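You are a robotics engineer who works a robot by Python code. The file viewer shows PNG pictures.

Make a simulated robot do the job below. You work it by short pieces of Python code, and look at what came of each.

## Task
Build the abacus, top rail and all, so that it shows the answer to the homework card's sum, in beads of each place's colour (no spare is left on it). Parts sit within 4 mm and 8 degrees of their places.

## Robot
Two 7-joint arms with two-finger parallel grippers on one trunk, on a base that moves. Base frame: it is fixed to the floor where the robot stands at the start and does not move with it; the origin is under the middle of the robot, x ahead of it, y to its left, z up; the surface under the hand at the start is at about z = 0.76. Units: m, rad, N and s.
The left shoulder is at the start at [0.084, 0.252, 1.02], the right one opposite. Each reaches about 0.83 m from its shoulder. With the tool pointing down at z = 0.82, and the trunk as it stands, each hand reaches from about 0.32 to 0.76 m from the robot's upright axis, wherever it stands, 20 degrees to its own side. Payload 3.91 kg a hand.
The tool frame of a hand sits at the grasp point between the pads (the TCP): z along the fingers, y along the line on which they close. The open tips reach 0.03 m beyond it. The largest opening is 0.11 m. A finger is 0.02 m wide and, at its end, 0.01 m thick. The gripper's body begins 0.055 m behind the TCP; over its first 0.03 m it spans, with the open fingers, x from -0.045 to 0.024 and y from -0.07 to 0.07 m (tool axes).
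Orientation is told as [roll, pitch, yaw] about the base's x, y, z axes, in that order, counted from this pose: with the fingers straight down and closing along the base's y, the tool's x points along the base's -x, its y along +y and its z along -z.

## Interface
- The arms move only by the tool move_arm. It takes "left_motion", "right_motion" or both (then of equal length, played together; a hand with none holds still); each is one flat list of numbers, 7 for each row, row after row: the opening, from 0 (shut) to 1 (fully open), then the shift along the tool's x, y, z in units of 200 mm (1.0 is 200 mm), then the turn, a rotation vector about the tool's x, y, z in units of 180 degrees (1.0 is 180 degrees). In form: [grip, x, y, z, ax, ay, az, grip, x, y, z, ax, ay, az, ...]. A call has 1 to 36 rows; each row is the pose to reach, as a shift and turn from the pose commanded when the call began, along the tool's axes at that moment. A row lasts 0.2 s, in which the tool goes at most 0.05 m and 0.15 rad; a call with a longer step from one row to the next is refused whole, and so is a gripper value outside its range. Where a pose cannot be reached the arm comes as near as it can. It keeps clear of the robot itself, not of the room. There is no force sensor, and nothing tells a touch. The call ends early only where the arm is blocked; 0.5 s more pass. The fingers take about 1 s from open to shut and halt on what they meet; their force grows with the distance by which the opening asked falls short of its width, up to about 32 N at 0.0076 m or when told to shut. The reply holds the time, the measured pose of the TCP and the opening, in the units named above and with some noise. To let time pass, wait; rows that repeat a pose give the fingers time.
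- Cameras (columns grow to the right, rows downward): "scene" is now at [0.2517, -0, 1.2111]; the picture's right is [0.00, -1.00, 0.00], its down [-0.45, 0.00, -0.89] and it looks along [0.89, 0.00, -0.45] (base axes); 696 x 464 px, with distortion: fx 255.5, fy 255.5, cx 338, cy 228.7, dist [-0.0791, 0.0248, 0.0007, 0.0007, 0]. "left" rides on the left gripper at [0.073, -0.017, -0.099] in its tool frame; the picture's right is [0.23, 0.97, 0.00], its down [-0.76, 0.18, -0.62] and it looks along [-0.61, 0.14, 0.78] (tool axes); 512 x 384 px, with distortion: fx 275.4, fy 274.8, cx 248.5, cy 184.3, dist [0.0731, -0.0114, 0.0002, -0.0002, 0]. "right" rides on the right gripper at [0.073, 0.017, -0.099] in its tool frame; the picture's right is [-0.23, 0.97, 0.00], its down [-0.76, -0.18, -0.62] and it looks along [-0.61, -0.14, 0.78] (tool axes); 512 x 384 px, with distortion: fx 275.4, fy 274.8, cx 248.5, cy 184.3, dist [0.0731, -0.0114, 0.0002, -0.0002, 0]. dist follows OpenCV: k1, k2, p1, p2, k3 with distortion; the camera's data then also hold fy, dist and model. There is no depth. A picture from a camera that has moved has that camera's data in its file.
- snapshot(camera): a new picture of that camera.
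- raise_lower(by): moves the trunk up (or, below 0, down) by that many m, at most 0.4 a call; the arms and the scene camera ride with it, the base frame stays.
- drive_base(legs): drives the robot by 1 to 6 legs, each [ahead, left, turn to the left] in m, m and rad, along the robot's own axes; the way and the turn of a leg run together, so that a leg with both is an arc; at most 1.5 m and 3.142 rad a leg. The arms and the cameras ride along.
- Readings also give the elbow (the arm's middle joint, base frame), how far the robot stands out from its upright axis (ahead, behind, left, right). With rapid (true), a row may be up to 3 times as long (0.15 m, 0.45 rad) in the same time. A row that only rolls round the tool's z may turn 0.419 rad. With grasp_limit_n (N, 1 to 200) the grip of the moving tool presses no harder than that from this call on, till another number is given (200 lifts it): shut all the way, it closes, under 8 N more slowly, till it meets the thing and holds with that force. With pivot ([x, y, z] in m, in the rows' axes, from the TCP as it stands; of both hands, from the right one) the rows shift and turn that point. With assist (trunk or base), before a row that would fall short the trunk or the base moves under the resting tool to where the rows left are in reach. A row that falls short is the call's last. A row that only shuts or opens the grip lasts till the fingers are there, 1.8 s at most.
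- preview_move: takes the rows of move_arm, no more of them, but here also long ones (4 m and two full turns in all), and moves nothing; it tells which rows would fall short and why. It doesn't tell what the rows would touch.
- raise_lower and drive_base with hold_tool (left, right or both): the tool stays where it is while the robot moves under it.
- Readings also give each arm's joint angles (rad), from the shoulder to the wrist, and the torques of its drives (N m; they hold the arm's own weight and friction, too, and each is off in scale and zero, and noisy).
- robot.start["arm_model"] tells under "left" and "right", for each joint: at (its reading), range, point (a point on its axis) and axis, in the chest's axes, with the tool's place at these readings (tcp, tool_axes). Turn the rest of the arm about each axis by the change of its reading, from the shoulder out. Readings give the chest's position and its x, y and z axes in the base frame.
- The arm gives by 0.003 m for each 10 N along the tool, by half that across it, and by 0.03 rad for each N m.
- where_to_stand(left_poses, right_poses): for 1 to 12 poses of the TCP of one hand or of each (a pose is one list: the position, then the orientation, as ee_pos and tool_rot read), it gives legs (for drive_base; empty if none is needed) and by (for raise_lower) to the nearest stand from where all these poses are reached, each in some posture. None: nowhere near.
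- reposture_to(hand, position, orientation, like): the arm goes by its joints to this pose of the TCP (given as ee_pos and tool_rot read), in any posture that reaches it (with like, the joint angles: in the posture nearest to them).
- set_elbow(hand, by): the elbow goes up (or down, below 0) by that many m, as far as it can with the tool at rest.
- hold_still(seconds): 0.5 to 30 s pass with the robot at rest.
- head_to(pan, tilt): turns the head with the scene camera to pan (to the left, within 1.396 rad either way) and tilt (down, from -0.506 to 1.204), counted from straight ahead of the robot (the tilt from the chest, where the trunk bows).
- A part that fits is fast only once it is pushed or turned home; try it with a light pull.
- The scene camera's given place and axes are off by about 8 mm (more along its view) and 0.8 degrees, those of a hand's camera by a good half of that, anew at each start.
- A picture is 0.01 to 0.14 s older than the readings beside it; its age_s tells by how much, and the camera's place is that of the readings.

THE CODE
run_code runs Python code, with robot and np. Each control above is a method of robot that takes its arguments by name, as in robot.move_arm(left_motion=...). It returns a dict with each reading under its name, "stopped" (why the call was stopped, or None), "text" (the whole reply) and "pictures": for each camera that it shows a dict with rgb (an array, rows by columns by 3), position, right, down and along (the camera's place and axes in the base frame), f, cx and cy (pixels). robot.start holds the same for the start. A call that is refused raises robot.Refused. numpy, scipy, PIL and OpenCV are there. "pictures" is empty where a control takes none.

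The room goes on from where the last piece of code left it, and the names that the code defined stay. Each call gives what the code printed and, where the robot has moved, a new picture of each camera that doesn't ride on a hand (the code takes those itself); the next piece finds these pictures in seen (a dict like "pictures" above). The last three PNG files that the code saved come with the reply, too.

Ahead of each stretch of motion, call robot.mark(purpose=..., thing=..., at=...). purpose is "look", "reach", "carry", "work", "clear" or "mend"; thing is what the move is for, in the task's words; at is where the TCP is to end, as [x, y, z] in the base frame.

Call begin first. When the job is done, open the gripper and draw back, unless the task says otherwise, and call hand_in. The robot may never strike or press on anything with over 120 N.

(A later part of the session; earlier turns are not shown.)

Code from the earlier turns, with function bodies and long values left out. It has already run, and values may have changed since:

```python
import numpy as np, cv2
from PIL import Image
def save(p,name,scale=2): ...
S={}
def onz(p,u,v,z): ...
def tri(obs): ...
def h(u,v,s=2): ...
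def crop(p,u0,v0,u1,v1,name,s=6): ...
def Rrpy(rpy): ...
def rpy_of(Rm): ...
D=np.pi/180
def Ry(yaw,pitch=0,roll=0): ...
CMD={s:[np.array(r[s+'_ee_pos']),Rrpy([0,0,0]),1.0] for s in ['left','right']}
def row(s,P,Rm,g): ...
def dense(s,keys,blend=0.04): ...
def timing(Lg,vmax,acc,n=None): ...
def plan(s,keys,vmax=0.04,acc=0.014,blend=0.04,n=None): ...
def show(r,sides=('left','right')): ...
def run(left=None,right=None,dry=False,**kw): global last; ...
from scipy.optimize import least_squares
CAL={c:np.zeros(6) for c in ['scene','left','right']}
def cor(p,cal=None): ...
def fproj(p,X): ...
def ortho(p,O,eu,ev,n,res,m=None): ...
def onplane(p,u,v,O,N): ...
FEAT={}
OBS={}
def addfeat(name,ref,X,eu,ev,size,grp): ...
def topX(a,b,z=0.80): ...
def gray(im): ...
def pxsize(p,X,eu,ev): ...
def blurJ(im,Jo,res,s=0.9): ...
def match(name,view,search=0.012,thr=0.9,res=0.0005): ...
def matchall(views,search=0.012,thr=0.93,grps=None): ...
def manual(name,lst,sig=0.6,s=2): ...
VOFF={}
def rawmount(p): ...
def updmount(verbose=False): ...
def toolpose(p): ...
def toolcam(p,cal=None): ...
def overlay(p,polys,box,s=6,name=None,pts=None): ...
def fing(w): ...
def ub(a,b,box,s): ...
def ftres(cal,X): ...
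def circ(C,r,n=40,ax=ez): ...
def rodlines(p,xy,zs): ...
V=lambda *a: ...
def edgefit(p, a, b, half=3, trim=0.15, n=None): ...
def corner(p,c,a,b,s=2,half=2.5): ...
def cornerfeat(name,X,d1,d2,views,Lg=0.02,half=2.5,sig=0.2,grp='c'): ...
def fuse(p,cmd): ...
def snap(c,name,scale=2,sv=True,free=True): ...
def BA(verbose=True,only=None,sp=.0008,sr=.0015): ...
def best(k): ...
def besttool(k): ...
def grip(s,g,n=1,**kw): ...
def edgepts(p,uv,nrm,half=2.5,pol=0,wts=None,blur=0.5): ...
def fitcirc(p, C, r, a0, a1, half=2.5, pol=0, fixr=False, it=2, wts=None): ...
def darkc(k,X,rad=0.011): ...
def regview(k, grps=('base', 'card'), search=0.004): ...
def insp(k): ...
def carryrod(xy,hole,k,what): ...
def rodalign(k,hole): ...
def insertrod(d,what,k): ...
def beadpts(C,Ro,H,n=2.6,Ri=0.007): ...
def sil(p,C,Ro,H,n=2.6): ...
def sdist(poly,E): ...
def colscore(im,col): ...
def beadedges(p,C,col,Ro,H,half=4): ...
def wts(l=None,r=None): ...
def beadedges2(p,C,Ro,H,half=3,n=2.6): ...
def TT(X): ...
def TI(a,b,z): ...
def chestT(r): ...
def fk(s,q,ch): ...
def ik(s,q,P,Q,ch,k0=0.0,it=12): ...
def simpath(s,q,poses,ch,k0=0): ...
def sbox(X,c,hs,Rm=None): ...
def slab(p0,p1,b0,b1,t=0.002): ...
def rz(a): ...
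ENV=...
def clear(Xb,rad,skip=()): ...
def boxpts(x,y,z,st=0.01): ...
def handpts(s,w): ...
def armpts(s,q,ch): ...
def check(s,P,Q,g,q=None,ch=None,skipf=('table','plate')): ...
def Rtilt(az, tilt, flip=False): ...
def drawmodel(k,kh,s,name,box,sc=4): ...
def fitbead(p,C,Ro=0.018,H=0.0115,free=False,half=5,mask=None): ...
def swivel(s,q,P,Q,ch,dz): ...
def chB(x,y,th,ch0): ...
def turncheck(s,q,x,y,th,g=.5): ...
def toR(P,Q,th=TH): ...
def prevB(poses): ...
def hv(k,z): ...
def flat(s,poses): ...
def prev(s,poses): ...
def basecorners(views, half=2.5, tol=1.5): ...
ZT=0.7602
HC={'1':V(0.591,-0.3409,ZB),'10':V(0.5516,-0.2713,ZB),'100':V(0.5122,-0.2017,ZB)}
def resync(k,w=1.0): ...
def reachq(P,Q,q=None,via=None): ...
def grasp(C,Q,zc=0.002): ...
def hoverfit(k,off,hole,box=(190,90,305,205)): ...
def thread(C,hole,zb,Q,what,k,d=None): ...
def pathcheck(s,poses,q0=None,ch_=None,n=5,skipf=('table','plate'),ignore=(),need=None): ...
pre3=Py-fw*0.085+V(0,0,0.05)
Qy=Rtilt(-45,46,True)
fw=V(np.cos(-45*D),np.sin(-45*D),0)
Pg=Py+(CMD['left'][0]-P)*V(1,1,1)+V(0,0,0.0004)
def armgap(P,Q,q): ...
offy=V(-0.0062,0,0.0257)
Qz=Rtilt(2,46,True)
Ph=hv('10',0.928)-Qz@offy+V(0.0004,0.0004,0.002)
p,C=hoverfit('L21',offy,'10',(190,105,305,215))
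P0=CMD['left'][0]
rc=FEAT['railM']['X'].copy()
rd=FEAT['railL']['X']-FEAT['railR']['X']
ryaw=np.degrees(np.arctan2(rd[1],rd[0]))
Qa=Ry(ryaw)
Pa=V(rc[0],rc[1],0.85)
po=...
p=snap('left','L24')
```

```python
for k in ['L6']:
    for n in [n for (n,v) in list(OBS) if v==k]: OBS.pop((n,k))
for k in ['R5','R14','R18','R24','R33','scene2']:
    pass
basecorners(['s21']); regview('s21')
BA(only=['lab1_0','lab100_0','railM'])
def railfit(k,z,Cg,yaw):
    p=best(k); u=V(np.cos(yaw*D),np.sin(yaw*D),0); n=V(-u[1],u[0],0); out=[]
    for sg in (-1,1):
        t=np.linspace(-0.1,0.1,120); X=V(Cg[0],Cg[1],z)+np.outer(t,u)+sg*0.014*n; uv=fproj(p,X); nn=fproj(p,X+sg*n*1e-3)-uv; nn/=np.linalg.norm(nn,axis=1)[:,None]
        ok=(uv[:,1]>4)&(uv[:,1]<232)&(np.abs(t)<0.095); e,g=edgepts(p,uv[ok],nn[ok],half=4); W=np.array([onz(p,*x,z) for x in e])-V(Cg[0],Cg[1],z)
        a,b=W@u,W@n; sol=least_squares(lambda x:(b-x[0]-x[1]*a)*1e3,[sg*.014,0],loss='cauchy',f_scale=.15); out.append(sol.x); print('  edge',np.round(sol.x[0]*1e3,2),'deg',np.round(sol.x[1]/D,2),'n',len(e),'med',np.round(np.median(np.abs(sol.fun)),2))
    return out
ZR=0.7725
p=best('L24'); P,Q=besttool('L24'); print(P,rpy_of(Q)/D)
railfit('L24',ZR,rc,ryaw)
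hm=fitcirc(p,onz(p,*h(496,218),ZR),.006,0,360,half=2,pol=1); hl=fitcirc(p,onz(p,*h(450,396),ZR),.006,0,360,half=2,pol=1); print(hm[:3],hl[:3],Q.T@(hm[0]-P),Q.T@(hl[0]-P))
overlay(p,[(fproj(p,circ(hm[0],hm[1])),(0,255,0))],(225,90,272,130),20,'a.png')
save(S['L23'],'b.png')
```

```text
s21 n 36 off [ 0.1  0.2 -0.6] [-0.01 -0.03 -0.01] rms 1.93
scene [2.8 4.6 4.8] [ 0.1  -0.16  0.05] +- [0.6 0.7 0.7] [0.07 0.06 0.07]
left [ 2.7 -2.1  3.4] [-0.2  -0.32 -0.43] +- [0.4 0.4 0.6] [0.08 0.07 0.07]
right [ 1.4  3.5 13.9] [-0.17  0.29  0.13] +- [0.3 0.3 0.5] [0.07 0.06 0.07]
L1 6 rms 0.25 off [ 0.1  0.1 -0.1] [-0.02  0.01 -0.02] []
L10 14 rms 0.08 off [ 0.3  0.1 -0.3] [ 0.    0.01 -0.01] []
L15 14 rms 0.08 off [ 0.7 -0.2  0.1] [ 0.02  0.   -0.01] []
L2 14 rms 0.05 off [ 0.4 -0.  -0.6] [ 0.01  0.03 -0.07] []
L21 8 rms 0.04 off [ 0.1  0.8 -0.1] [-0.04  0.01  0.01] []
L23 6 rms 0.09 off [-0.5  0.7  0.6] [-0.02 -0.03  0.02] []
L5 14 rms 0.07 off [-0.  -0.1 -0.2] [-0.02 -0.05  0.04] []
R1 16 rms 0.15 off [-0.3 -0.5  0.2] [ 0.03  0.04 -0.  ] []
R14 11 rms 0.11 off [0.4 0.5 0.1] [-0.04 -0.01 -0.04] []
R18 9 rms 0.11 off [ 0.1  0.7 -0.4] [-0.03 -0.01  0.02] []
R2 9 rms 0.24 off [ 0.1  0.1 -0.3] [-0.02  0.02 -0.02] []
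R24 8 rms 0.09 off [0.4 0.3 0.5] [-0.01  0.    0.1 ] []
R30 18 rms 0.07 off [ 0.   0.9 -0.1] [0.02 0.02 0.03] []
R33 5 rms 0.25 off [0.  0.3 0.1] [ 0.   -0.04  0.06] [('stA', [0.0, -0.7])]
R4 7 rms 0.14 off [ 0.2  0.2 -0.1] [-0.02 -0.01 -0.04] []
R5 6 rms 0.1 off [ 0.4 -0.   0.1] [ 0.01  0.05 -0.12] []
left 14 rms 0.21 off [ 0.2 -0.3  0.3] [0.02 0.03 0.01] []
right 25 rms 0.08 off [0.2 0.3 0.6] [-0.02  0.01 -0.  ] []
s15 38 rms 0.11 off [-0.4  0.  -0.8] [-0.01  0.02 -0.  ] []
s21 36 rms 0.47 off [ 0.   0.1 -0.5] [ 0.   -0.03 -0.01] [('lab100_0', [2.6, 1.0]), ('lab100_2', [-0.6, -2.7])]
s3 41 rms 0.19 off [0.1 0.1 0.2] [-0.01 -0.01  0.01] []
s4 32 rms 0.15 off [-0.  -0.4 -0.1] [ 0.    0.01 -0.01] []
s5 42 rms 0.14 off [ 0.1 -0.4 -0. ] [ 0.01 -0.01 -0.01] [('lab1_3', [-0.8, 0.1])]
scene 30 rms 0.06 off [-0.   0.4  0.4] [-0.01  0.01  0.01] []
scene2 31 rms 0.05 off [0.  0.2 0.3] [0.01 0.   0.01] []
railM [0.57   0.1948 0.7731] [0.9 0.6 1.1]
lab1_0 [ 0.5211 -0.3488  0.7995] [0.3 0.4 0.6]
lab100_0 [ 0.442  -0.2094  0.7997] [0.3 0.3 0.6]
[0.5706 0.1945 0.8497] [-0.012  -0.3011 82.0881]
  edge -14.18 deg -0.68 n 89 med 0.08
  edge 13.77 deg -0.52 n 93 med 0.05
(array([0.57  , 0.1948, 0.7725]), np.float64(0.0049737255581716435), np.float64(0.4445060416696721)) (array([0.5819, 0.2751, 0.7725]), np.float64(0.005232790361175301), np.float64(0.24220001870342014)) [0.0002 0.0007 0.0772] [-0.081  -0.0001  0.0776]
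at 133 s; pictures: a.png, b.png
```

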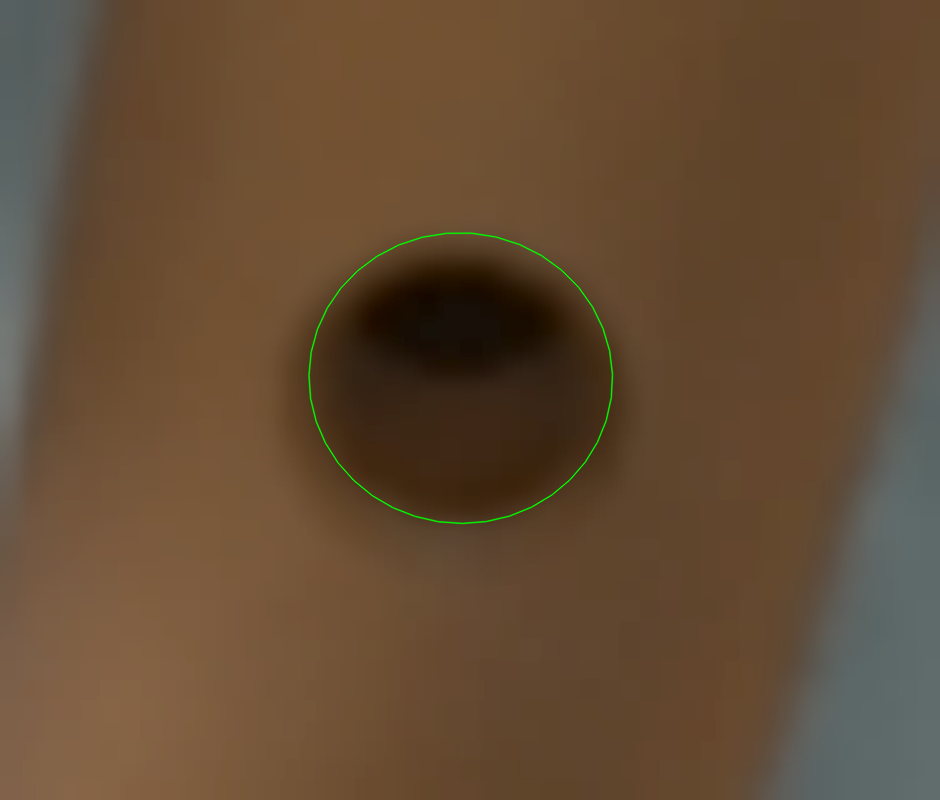

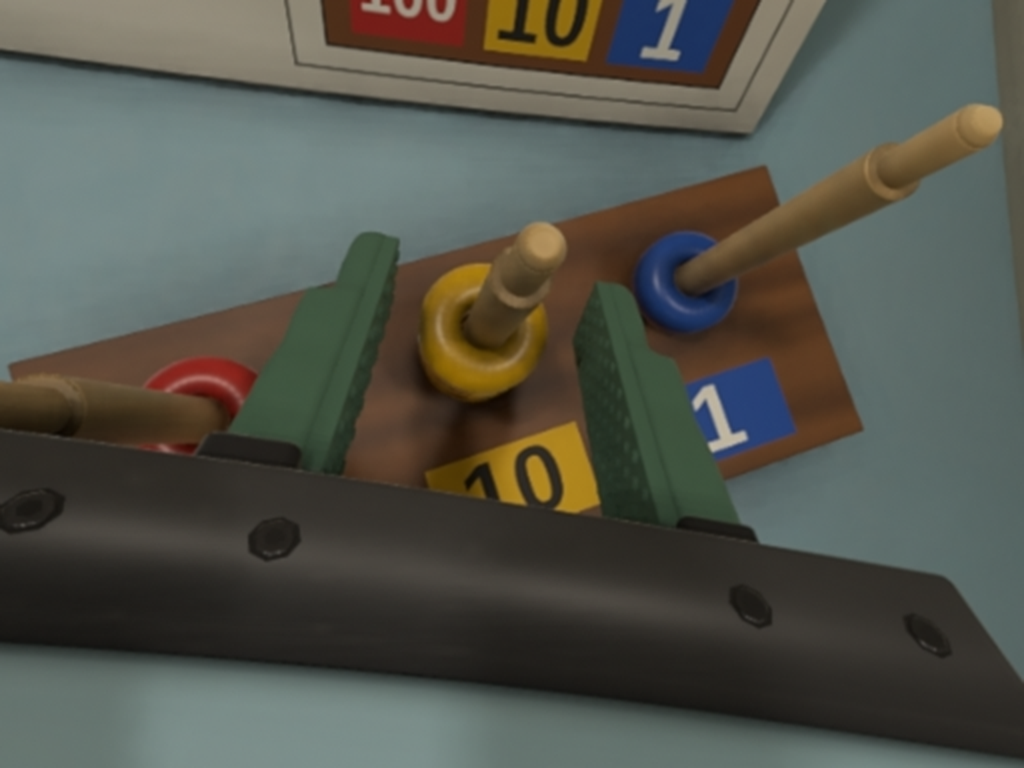

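```python
lab={k:np.mean([FEAT['lab%s_%d'%(k,i)]['X'] for i in range(4)],0) for k in HC}; print(lab)
ZB=np.mean([lab[k][2] for k in lab])
for k,v,a,b in [('1','R4',459,446),('1','R5',404,482),('10','R14',411,455),('100','R18',378,450)]: print(k,onz(best(v),*ub(a,b,(225,50),20),ZB))
s21=best('s21')
print('tip1',tri([(best('L23'),*h(980,125)),(best('L21'),*h(714,255)),(s21,*ub(605,176,(230,80),6))]))
print('tip10',tri([(best('L23'),*h(541,244)),(s21,*ub(460,304,(230,80),6))]))
print('tip100',tri([(best('L21'),*h(182,411)),(s21,*ub(289,463,(230,80),6))]))
ims=[overlay(S[k],[],(int(u/2)-15,int(v/2)-15,int(u/2)+15,int(v/2)+15),12,pts=[(h(u,v),(255,0,0))]) for k,u,v in [('L23',980,125),('L21',714,255),('L23',541,244),('L21',182,411)]]
Image.fromarray(np.hstack(ims)).save('a.png')
P,Q=besttool('L24'); dyaw=81.48-rpy_of(Q)[2]/D
Qa=Ry(ryaw+dyaw,0.25); Pg=CMD['left'][0]+(V(0.5700,0.1950,ZT+0.0327)-P)
po=plan('left',[(Pg+V(0,0,.02),Qa,.42),(Pg,Qa,.40)],vmax=0.02,acc=0.008)
robot.mark(purpose="reach",thing="top rail",at=Pg.tolist())
r=run(left=po)
p=snap('left','L25'); P,Q=besttool('L25'); print(P,rpy_of(Q)/D); railfit('L25',ZR,P,rpy_of(Q)[2]/D)
```

```text
{'1': array([ 0.5481, -0.3658,  0.7995]), '10': array([ 0.5085, -0.2962,  0.7995]), '100': array([ 0.4689, -0.2266,  0.7996])}
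1 [ 0.5912 -0.3409  0.7995]
1 [ 0.5913 -0.3406  0.7995]
10 [ 0.5518 -0.2713  0.7995]
100 [ 0.5124 -0.2016  0.7995]
tip1 (array([ 0.5915, -0.3406,  0.9116]), [array([ 0. , -1.2]), array([-0.2,  0.4]), array([0.1, 0. ])])
tip10 (array([ 0.5519, -0.2701,  0.9122]), [array([0.6, 0.4]), array([-0.1,  0. ])])
tip100 (array([ 0.5125, -0.2014,  0.9118]), [array([0.5, 0.3]), array([-0.2, -0. ])])
t 134.7 stopped None
left [0.5688 0.1952 0.7919] err mm [-0.5 -0.1 -1.3] rot [-0.23  0.06 81.53] w 0.0439 q [2.149, 1.59, -1.674, 2.105, -1.637, 1.459, -0.658] tq [6.34, -1.02, 8.15, 0.82, -0.14, -0.02, -0.15]
left joints allow a turn about the tool's z of: [2.269, -3.665] | trunk travel left (down, up): [-0.282, 0.232] | robot x, y, heading: [-0.001, -0.0029, -0.539] | chest position: [0.0573, -0.0353, 1.0331]
[0.5691 0.1949 0.7924] [-0.1177  0.1092 81.5701]
  edge -14.63 deg -0.16 n 72 med 0.05
  edge 13.13 deg -0.2 n 72 med 0.05
at 135 s; pictures: scene, a.png, L25.png
```

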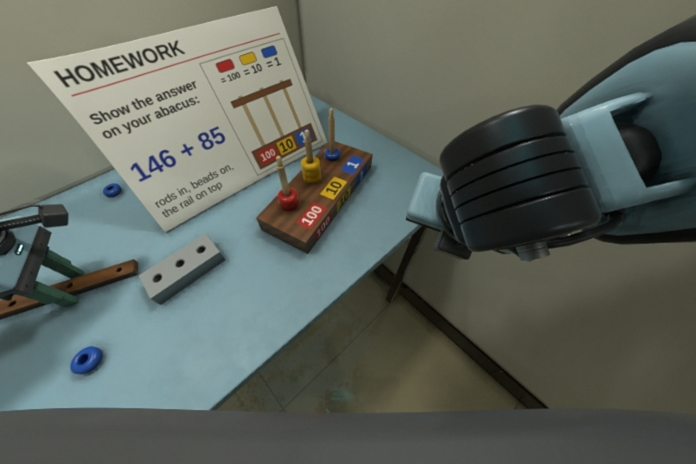

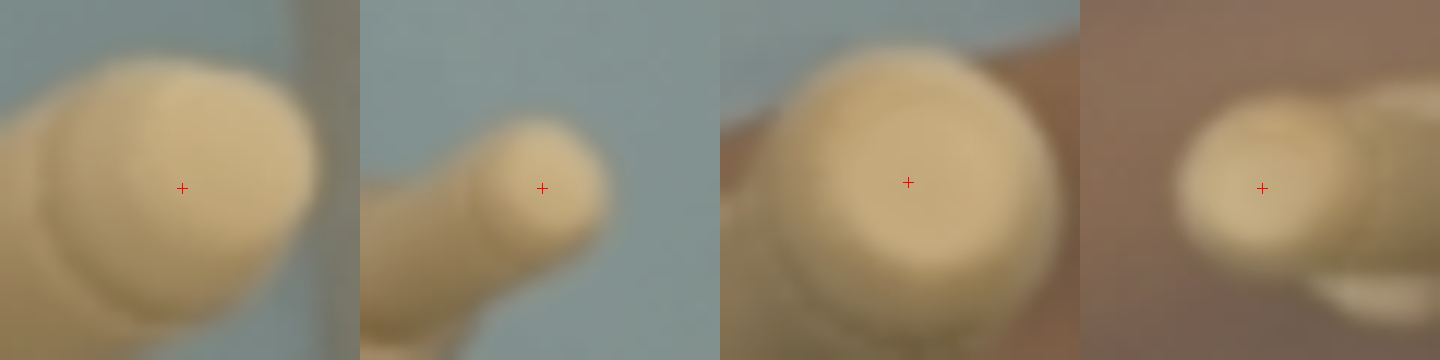

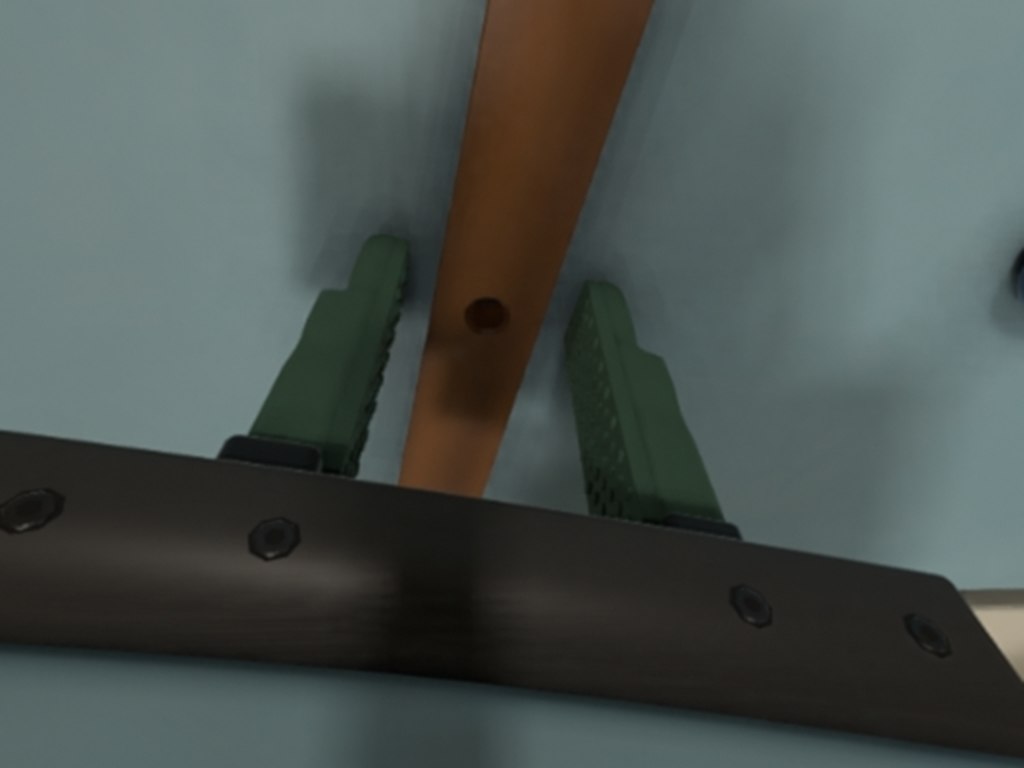

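```python
HC={'1':V(0.5913,-0.3407,ZB),'10':V(0.5518,-0.2712,ZB),'100':V(0.5124,-0.2016,ZB)}
TIP={'1':V(0.5916,-0.3407,.9118),'10':V(0.5519,-0.2702,.9118),'100':V(0.5124,-0.2014,.9118)}
Qh=Ry(119.65,0.2); Ph=V(0.5521,-0.2700,0.958)
robot.mark(purpose="carry",thing="top rail",at=Ph.tolist())
r=grip('left',0.0,grasp_limit_n=30)
p=snap('left','L26',sv=False); assert 0.024<r['left_grip_width']<0.029
po=plan('left',[(Pg+V(0,0,0.12),Qa,0),(V(0.535,0.0,0.985),Ry(100,.2),0),(Ph+V(0,0,.03),Qh,0),(Ph,Qh,0)],blend=[0.06,0.08,0.025],vmax=0.035)
ENV.pop('rail'); pathcheck('left',[(a,b,.26) for a,b,c in po],n=4,need=10)
RAIL=boxpts((-.1,.1),(-.014,.014),(.02,.0325)); print('rail clearance',[min(clear(a+RAIL@b.T,0,('table',)).items(),key=lambda x:x[1]) for a,b,c in po[::3]+po[-1:]])
r=run(left=po)
p=snap('left','L27'); snap('scene','s22',sv=False); crop(S['s22'],230,60,400,240,'a.png',6)
```

```text
t 135.5 stopped None
left [0.5688 0.1952 0.7919] err mm [-0.5 -0.1 -1.3] rot [-0.23  0.06 81.53] w 0.0274 q [2.149, 1.59, -1.674, 2.105, -1.637, 1.457, -0.658] tq [6.58, -0.52, 8.46, 0.78, -0.09, 0.02, -0.15]
left joints allow a turn about the tool's z of: [2.269, -3.665] | trunk travel left (down, up): [-0.282, 0.232] | robot x, y, heading: [-0.001, -0.0029, -0.539] | chest position: [0.0574, -0.0353, 1.0331]
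20 rows; ik err 0.0 q end [ 2.39  0.17 -1.54  1.1  -1.41  1.72  0.42] limit margin [0.53 0.57 0.9  0.41 1.24 0.17 2.33] max dq 0.16
    [(22, 'fing', 'rod10', 19), (48, 'fing', 'rod100', 15), (70, 'fing', 'rod1', 19), (95, 'body', 'table', 0)]
rail clearance [('stand', 0.037686608970293675), ('stand', 0.07677782992068376), ('card', 0.10273997633121834), ('rod100', 0.1151068314833047), ('rod100', 0.06105411995848944), ('rod10', 0.04646233634714899), ('rod100', 0.0224427575567381), ('rod100', 0.01560998409862161)]
t 139.8 stopped None
left [ 0.5519 -0.273   0.9565] err mm [-0.2 -3.  -1.5] rot [ -0.34  -0.06 119.4 ] w 0.0274 q [2.398, 0.162, -1.552, 1.082, -1.407, 1.724, 0.419] tq [19.67, 0.19, 7.63, -0.26, -0.11, 0.0, -0.11]
left joints allow a turn about the tool's z of: [3.316, -2.618] | trunk travel left (down, up): [-0.282, 0.232] | robot x, y, heading: [-0.001, -0.0029, -0.539] | chest position: [0.0569, -0.0348, 1.0312]
at 140 s; pictures: scene, L27.png, a.png
```

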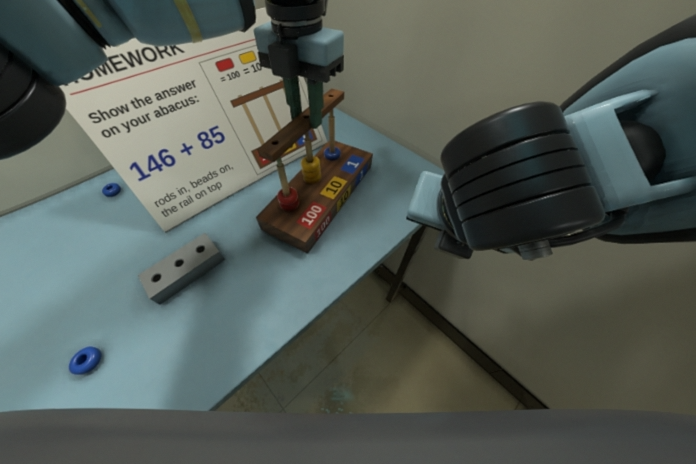

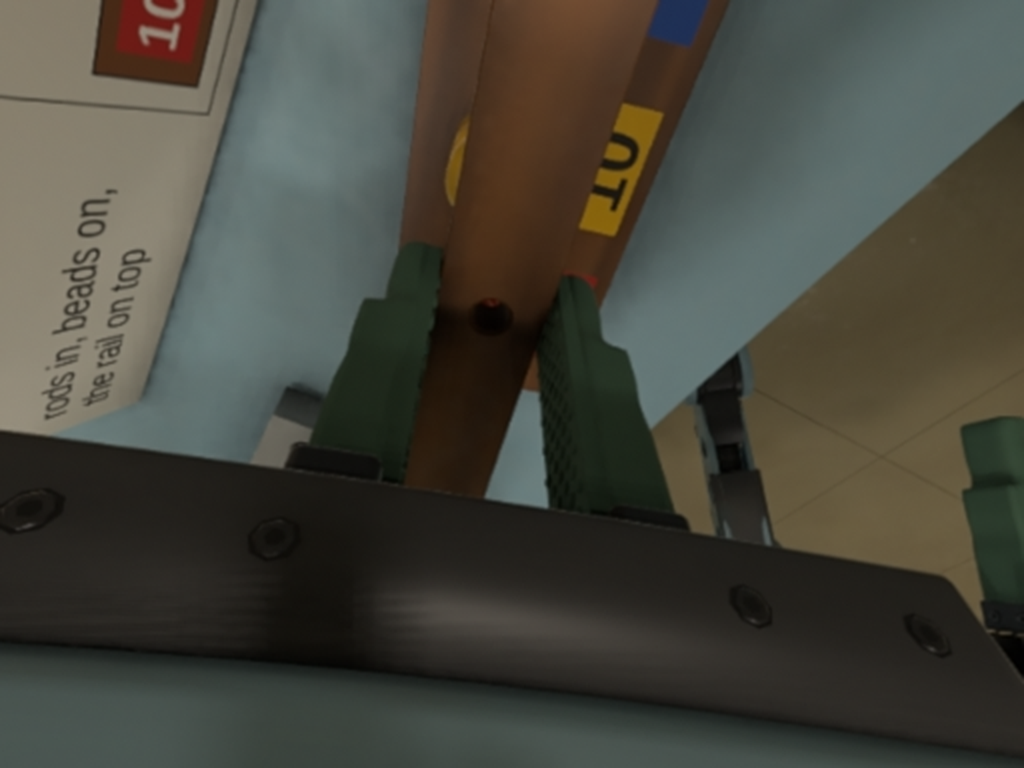

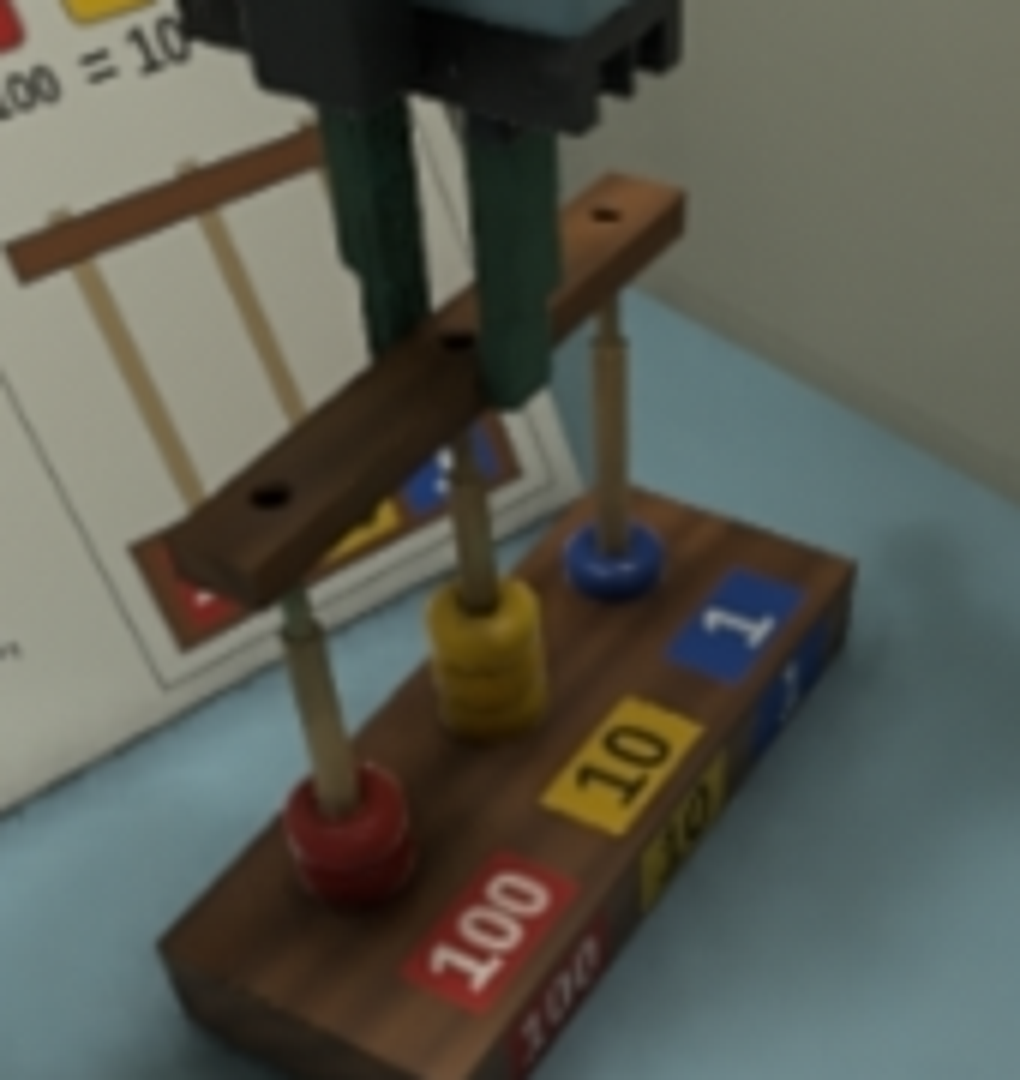

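```python
for n in [n for (n,v) in list(OBS) if v=='s21' and n in('lab100_0','lab100_2')]: OBS.pop((n,'s21'))
def regview2(k,extra=()):
    basecorners([k]); regview(k)
    for it in range(2):
        bad=[(n,round(float(np.linalg.norm(fproj(best(k),FEAT[n]['X'])[0]-OBS[(n,k)][:2])),1)) for (n,v) in list(OBS) if v==k]; bad=[b for b in bad if b[1]>0.7]
        if not bad: break
        print('  drop',bad)
        p=S[k]; ob=[(FEAT[n]['X'],OBS[(n,v)]) for (n,v) in OBS if v==k and n not in [b[0] for b in bad]]
        for b in bad: OBS.pop((b[0],k))
        X=np.array([o[0] for o in ob]); U=np.array([o[1] for o in ob]); sg=np.r_[[.0008]*3,[.0015]*3]
        sol=least_squares(lambda x:np.r_[((fproj(cor(p,{p['cam']:CAL[p['cam']]+x}),X)-U[:,:2])/U[:,2:]).ravel(),x/sg],np.zeros(6),x_scale=1e-3); VOFF[k]=sol.x
    print('  used',[n for (n,v) in OBS if v==k])
regview2('L27'); regview2('s22')
# rail in the hand, from the picture on the table
P6,Q6=besttool('L26'); p6=best('L26'); e=railfit('L26',ZR,P6,rpy_of(Q6)[2]/D); print('rail yaw in hand',np.round((e[0][1]+e[1][1])/2/D,2),'side',np.round((e[0][0]+e[1][0])/2*1e3,2),'tool z of top',P6[2]-ZR, rpy_of(Q6)/D)
P,Q=besttool('L27'); p=best('L27'); print(P,rpy_of(Q)/D)
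zt=P6[2]-ZR
ims=[]
for k in ['L26','L27']:
    Pk,Qk=besttool(k); c=Pk+Qk@V(0,0,zt); ims.append(overlay(best(k),[(fproj(best(k),circ(c,.0058)),(0,255,0))],(225,138,267,180),14))
Image.fromarray(np.clip(np.hstack(ims)*1.5,0,255).astype(np.uint8)).save('a.png')
Rr=Q@Q6.T; HOLES={k:P+Rr@(V(0,0,-zt)+s_*0.08*V(np.cos(81.45*D),np.sin(81.45*D),0)) for k,s_ in [('1',-1),('10',0),('100',1)]}
q=best('s22')
for k in HC: print(k,HOLES[k],np.round((TIP[k]-HOLES[k])*1e3,1))
overlay(q,[(fproj(q,circ(HOLES[k],.0058)),(0,255,0)) for k in HC]+[(fproj(q,circ(TIP[k]-V(0,0,.019),.006)),(255,0,0)) for k in HC],(250,80,355,180),10,'b.png');
```

```text
L27 n 11 off [-0.1 -0.4 -0.1] [ 0.01 -0.02 -0.07] rms 0.33
  used ['lab10_0', 'lab10_3', 'card3', 'card4', 'card5', 'card6', 'card7', 'card8', 'card9', 'card10', 'card11']
s22 n 25 off [-0.1  0.1 -0.5] [ 0.01 -0.02 -0.01] rms 1.62
  drop [('lab100_0', 2.8)]
  used ['lab1_0', 'lab10_0', 'lab10_3', 'lab100_1', 'card0', 'card1', 'card2', 'card3', 'card4', 'card5', 'card6', 'card7', 'card8', 'card9', 'card10', 'card11', 'card16', 'card20', 'card22', 'l100a', 'l100b', 'l10a', 'l10b', 'l1']
  edge -13.49 deg 0.43 n 72 med 0.07
  edge 13.91 deg -0.18 n 71 med 0.06
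rail yaw in hand 0.13 side 0.21 tool z of top 0.019866555500680505 [-0.1192  0.1165 81.5678]
[ 0.5524 -0.2723  0.9564] [ -0.2935   0.0664 119.5644]
1 [ 0.5918 -0.3419  0.9364] [ -0.2   1.2 -24.6]
10 [ 0.5525 -0.2722  0.9365] [ -0.6   2.  -24.7]
100 [ 0.5132 -0.2026  0.9366] [ -0.8   1.2 -24.8]
at 140 s; pictures: a.png, b.png
```

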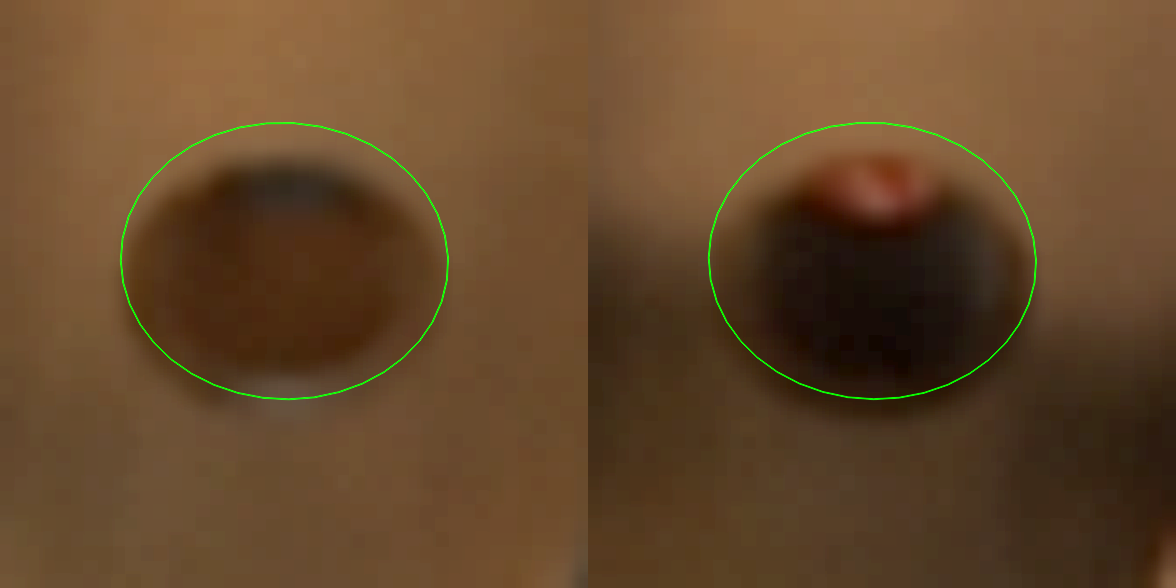

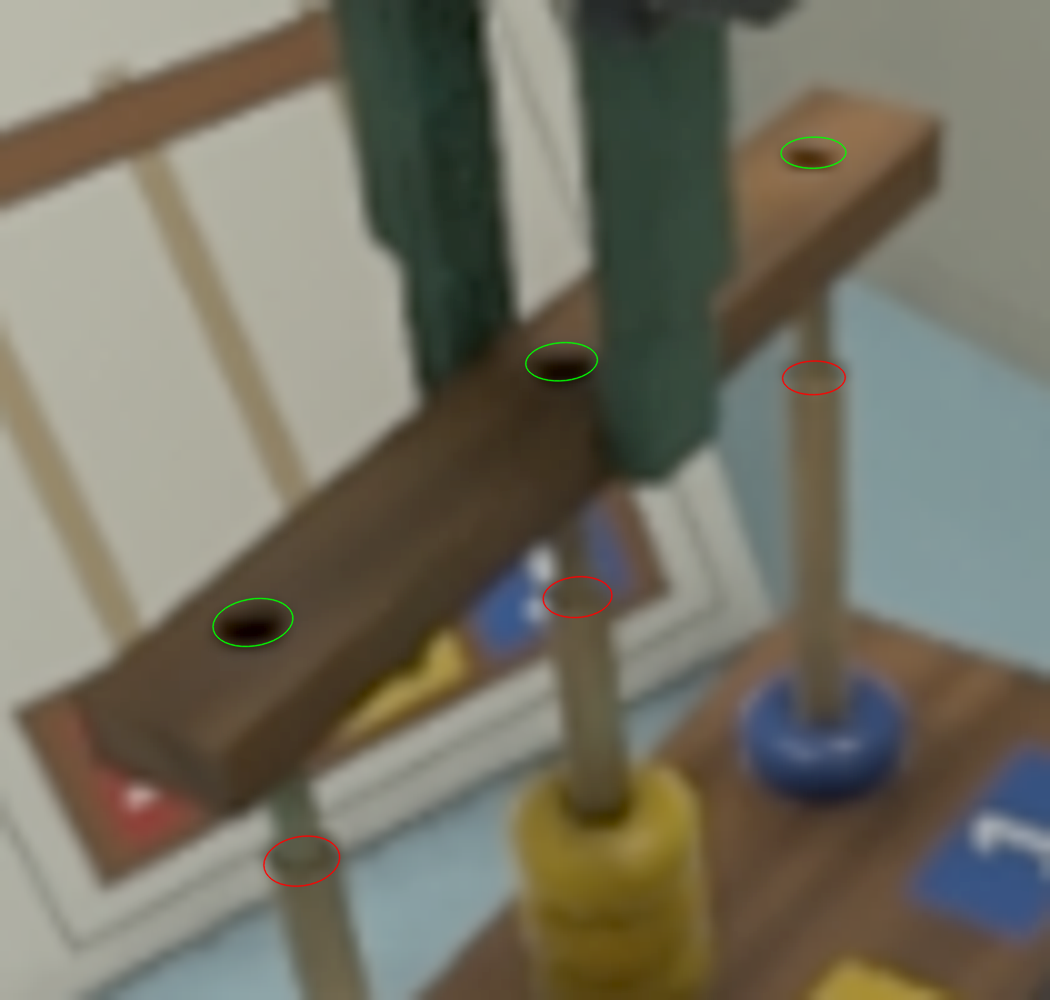

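```python
P0=CMD['left'][0]; T=P0+V(-0.0003,0.0008,-0.0205)
robot.mark(purpose="carry",thing="top rail",at=(T-V(0,0,.011)).tolist())
r=run(left=plan('left',[(V(T[0],T[1],P0[2]-0.006),Qh,0),(T,Qh,0)],vmax=0.005,acc=0.003,blend=0.003))
p=snap('left','L28',free=False); snap('scene','s23',sv=False); crop(S['s23'],250,80,355,180,'a.png',10)
S['L28']['sp']=.003; regview2('L28'); P,Q=besttool('L28'); print(P,rpy_of(Q)/D)
Image.fromarray(np.clip(np.hstack([overlay(S[k],[],(215,128,277,190),10) for k in ['L27','L28']])*1.5,0,255).astype(np.uint8)).save('b.png')
```

```text
t 141.5 stopped None
left [ 0.5515 -0.2706  0.9346] err mm [-0.3 -1.4 -2.9] rot [ -0.34  -0.06 119.35] w 0.0274 q [2.367, 0.182, -1.562, 1.124, -1.424, 1.691, 0.436] tq [19.18, -1.12, 7.91, -0.51, -0.08, 0.09, -0.14]
left joints allow a turn about the tool's z of: [3.316, -2.618] | trunk travel left (down, up): [-0.282, 0.232] | robot x, y, heading: [-0.001, -0.0029, -0.539] | chest position: [0.0569, -0.0347, 1.0312]
L28 n 9 off [-0.1  0.3 -0.3] [-0.01 -0.   -0.03] rms 0.56
  used ['lab10_0', 'lab10_3', 'card5', 'card6', 'card7', 'card8', 'card9', 'card10', 'card11']
[ 0.5518 -0.2706  0.935 ] [ -0.2995  -0.051  119.5057]
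at 141 s; pictures: scene, L28.png, a.png, b.png
```

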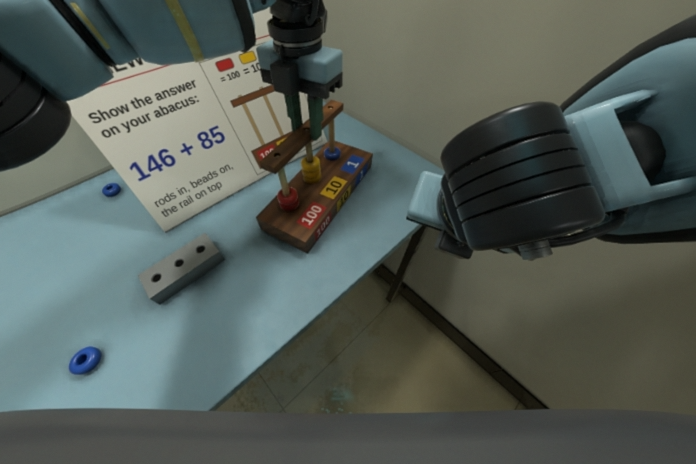

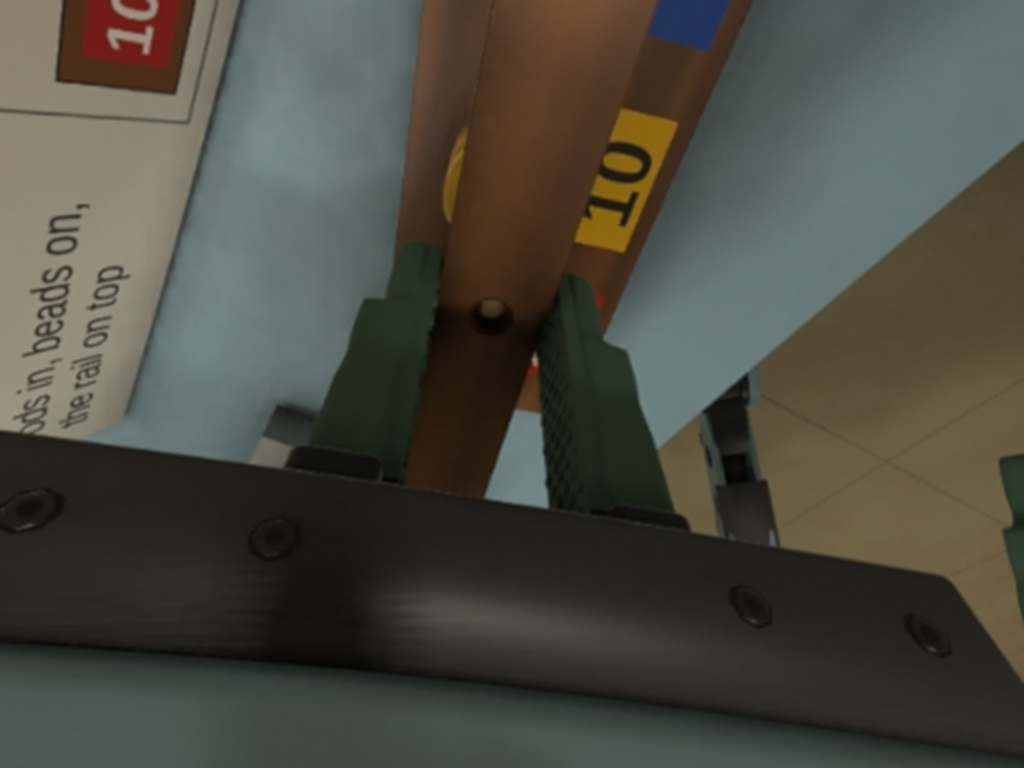

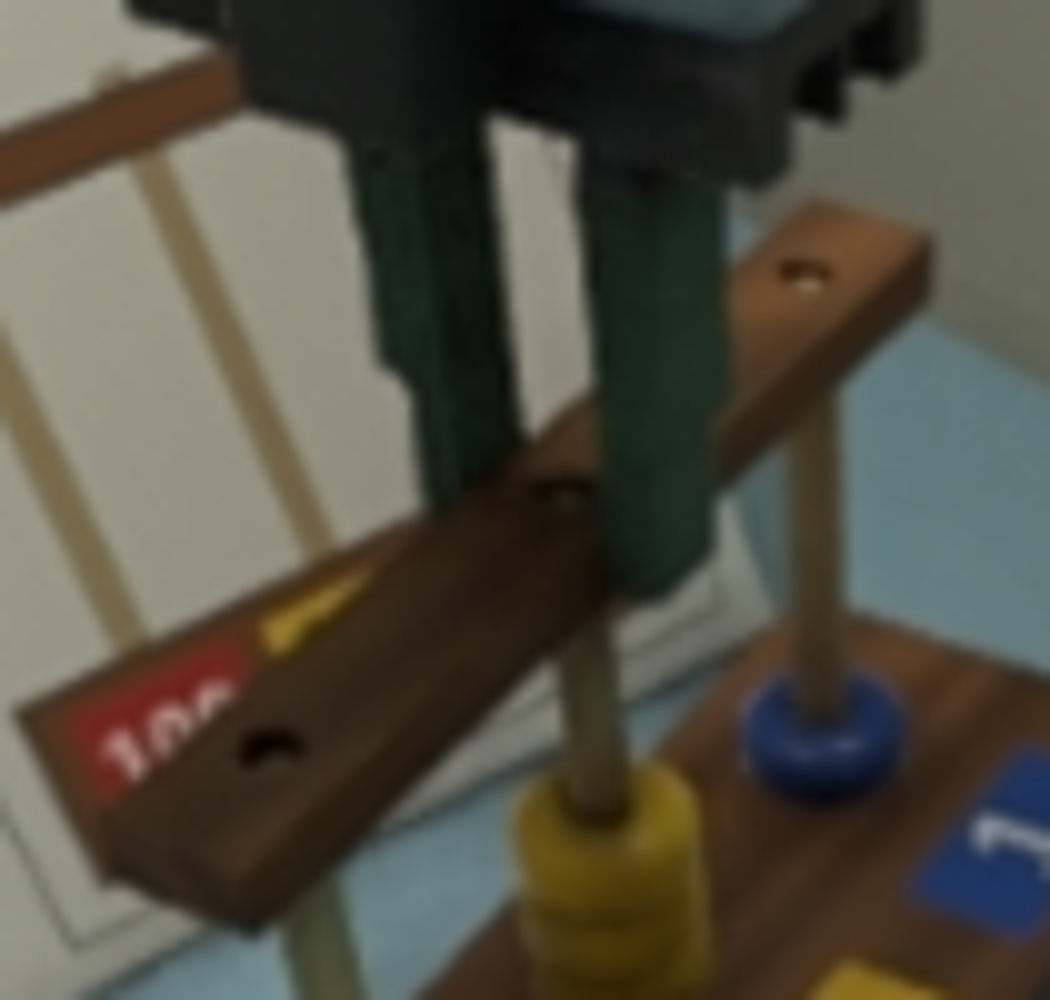

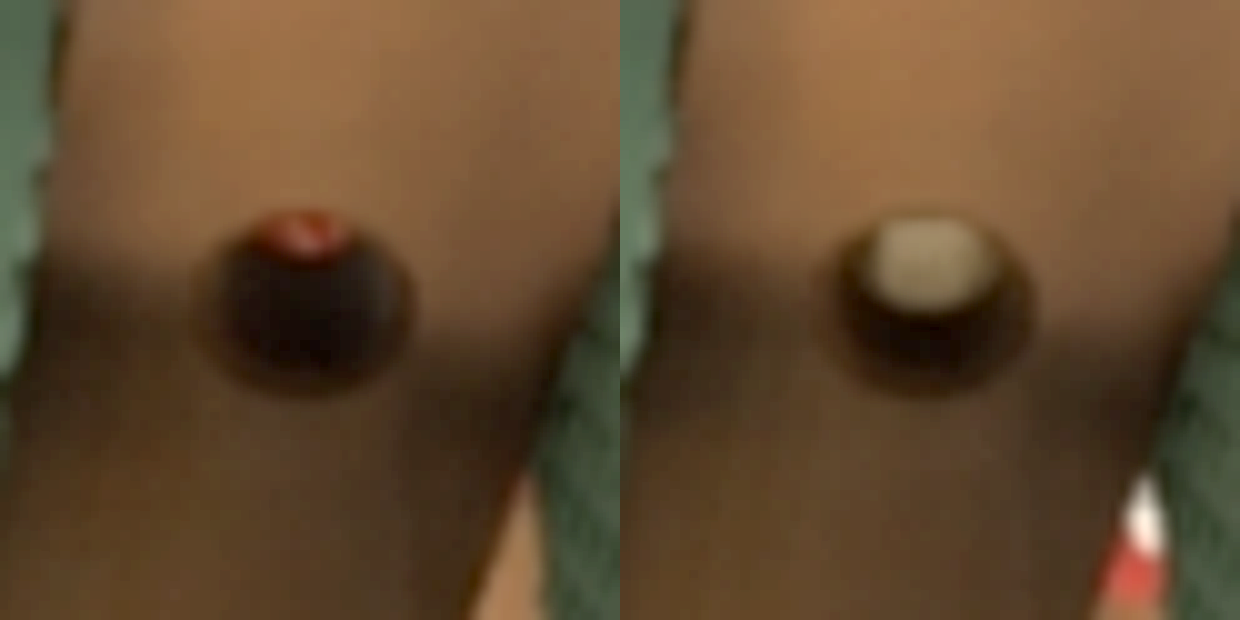

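```python
P0=CMD['left'][0]; T=P0+V(0,-0.0003,-0.018)
robot.mark(purpose="work",thing="top rail",at=[T[0],T[1],0.925])
r=run(left=plan('left',[(T,Qh,0)],vmax=0.005,acc=0.003))
p=snap('left','L29',free=False); snap('scene','s24',sv=False); crop(S['s24'],250,80,355,180,'a.png',10)
S['L29']['sp']=.003; regview2('L29'); P,Q=besttool('L29'); print(P,rpy_of(Q)/D)
Image.fromarray(np.clip(np.hstack([overlay(S[k],[],(215,128,277,190),10) for k in ['L28','L29']])*1.5,0,255).astype(np.uint8)).save('b.png')
```

```text
t 142.8 stopped None
left [ 0.5507 -0.2712  0.9281] err mm [-1.1 -1.7  8.6] rot [ -0.29   0.17 119.35] w 0.0274 q [2.349, 0.182, -1.574, 1.127, -1.429, 1.67, 0.436] tq [9.34, -0.44, 2.42, 0.66, -0.23, -0.09, -0.1]
left joints allow a turn about the tool's z of: [3.316, -2.618] | trunk travel left (down, up): [-0.282, 0.232] | robot x, y, heading: [-0.001, -0.0029, -0.539] | chest position: [0.056, -0.0339, 1.0349]
L29 n 6 off [-0.1  0.2 -0.2] [ 0.02  0.04 -0.06] rms 0.44
  used ['lab10_0', 'lab10_3', 'card7', 'card8', 'card9', 'card11']
[ 0.5513 -0.2711  0.9279] [ -0.2821   0.1405 119.5141]
at 143 s; pictures: scene, L29.png, a.png, b.png
```

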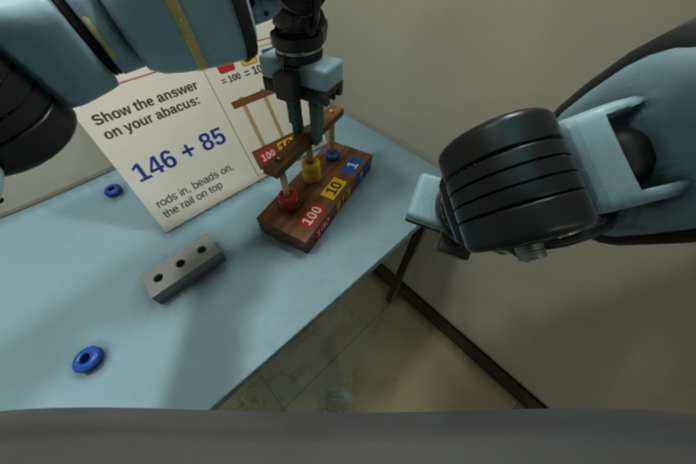

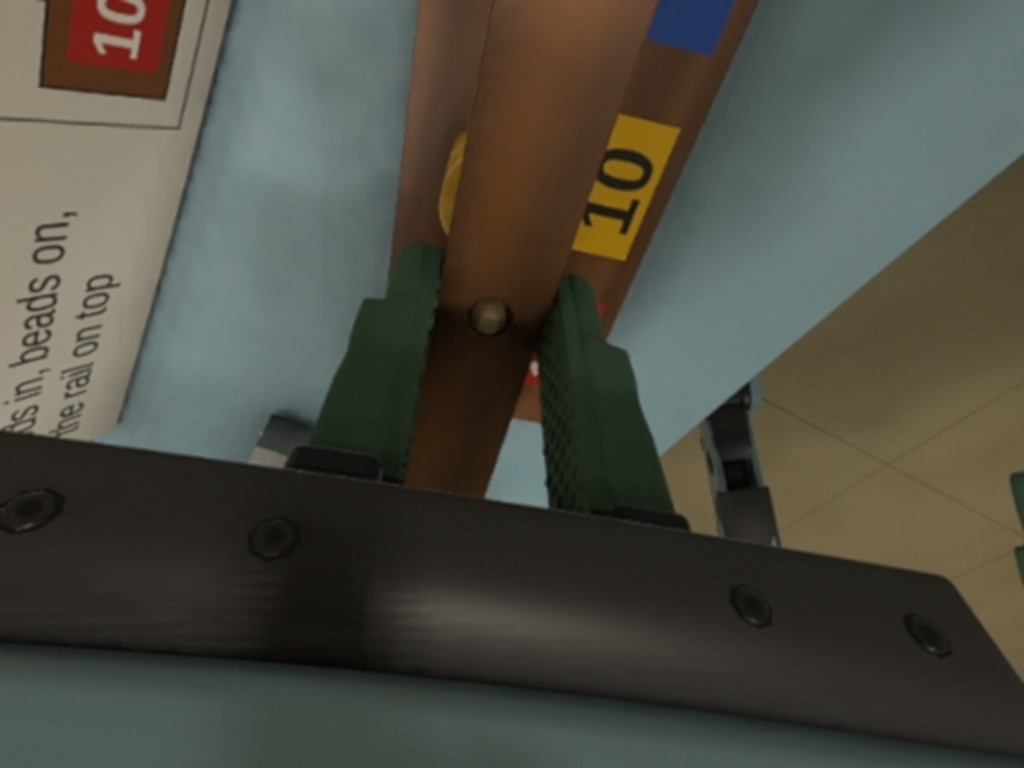

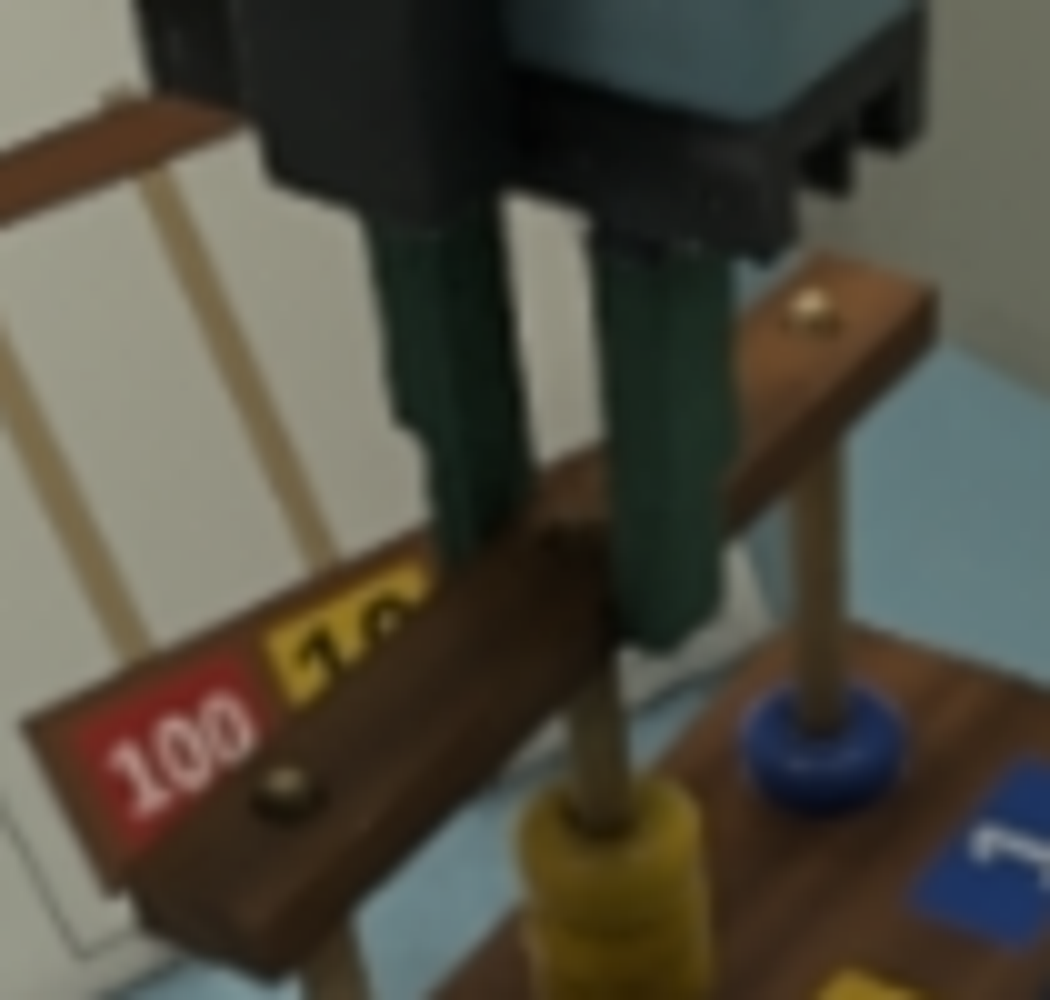

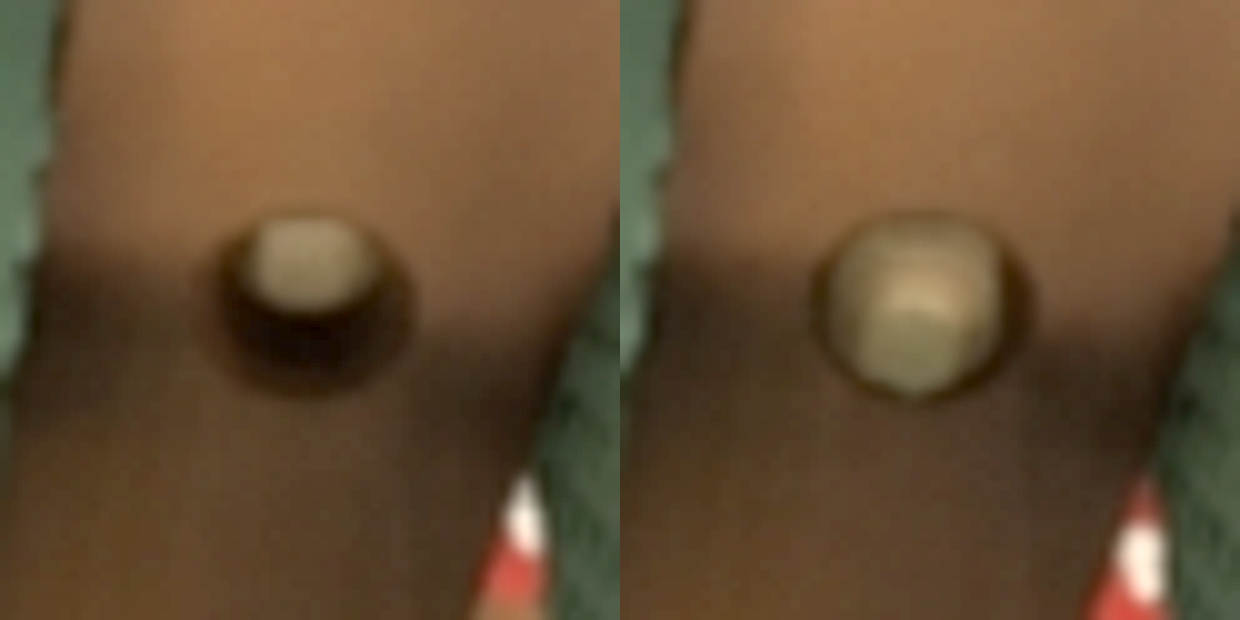

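```python
p3=best('L23'); ims=[]
tip=V(0.5917,-0.3407,0)
polys=[(fproj(p3,circ(V(tip[0],tip[1],z),r_)),c) for z,r_,c in [(.912,.0025,(255,0,0)),(.909,.004,(255,0,0)),(.896,.006,(0,255,0)),(.893,.006,(0,128,255))]]
overlay(p3,polys,(415,40,510,115),12,'a.png')
q=best('R20'); c=onz(q,*h(483,379),0.895)
for k,hole in [('R12','1'),('R20','100')]:
    q=best(k); a=HC[hole]; print(k,besttool(k)[0])
    ims.append(overlay(q,[(fproj(q,circ(V(a[0],a[1],z),r_)),c) for z,r_,c in [(.912,.0025,(255,0,0)),(.909,.004,(255,0,0)),(.896,.006,(0,255,0)),(.893,.006,(0,128,255))]],(210,165,275,245),10))
Image.fromarray(np.hstack(ims)).save('b.png')
```

```text
R12 [ 0.5923 -0.341   0.8731]
R20 [ 0.5129 -0.2025  0.8751]
at 143 s; pictures: a.png, b.png
```

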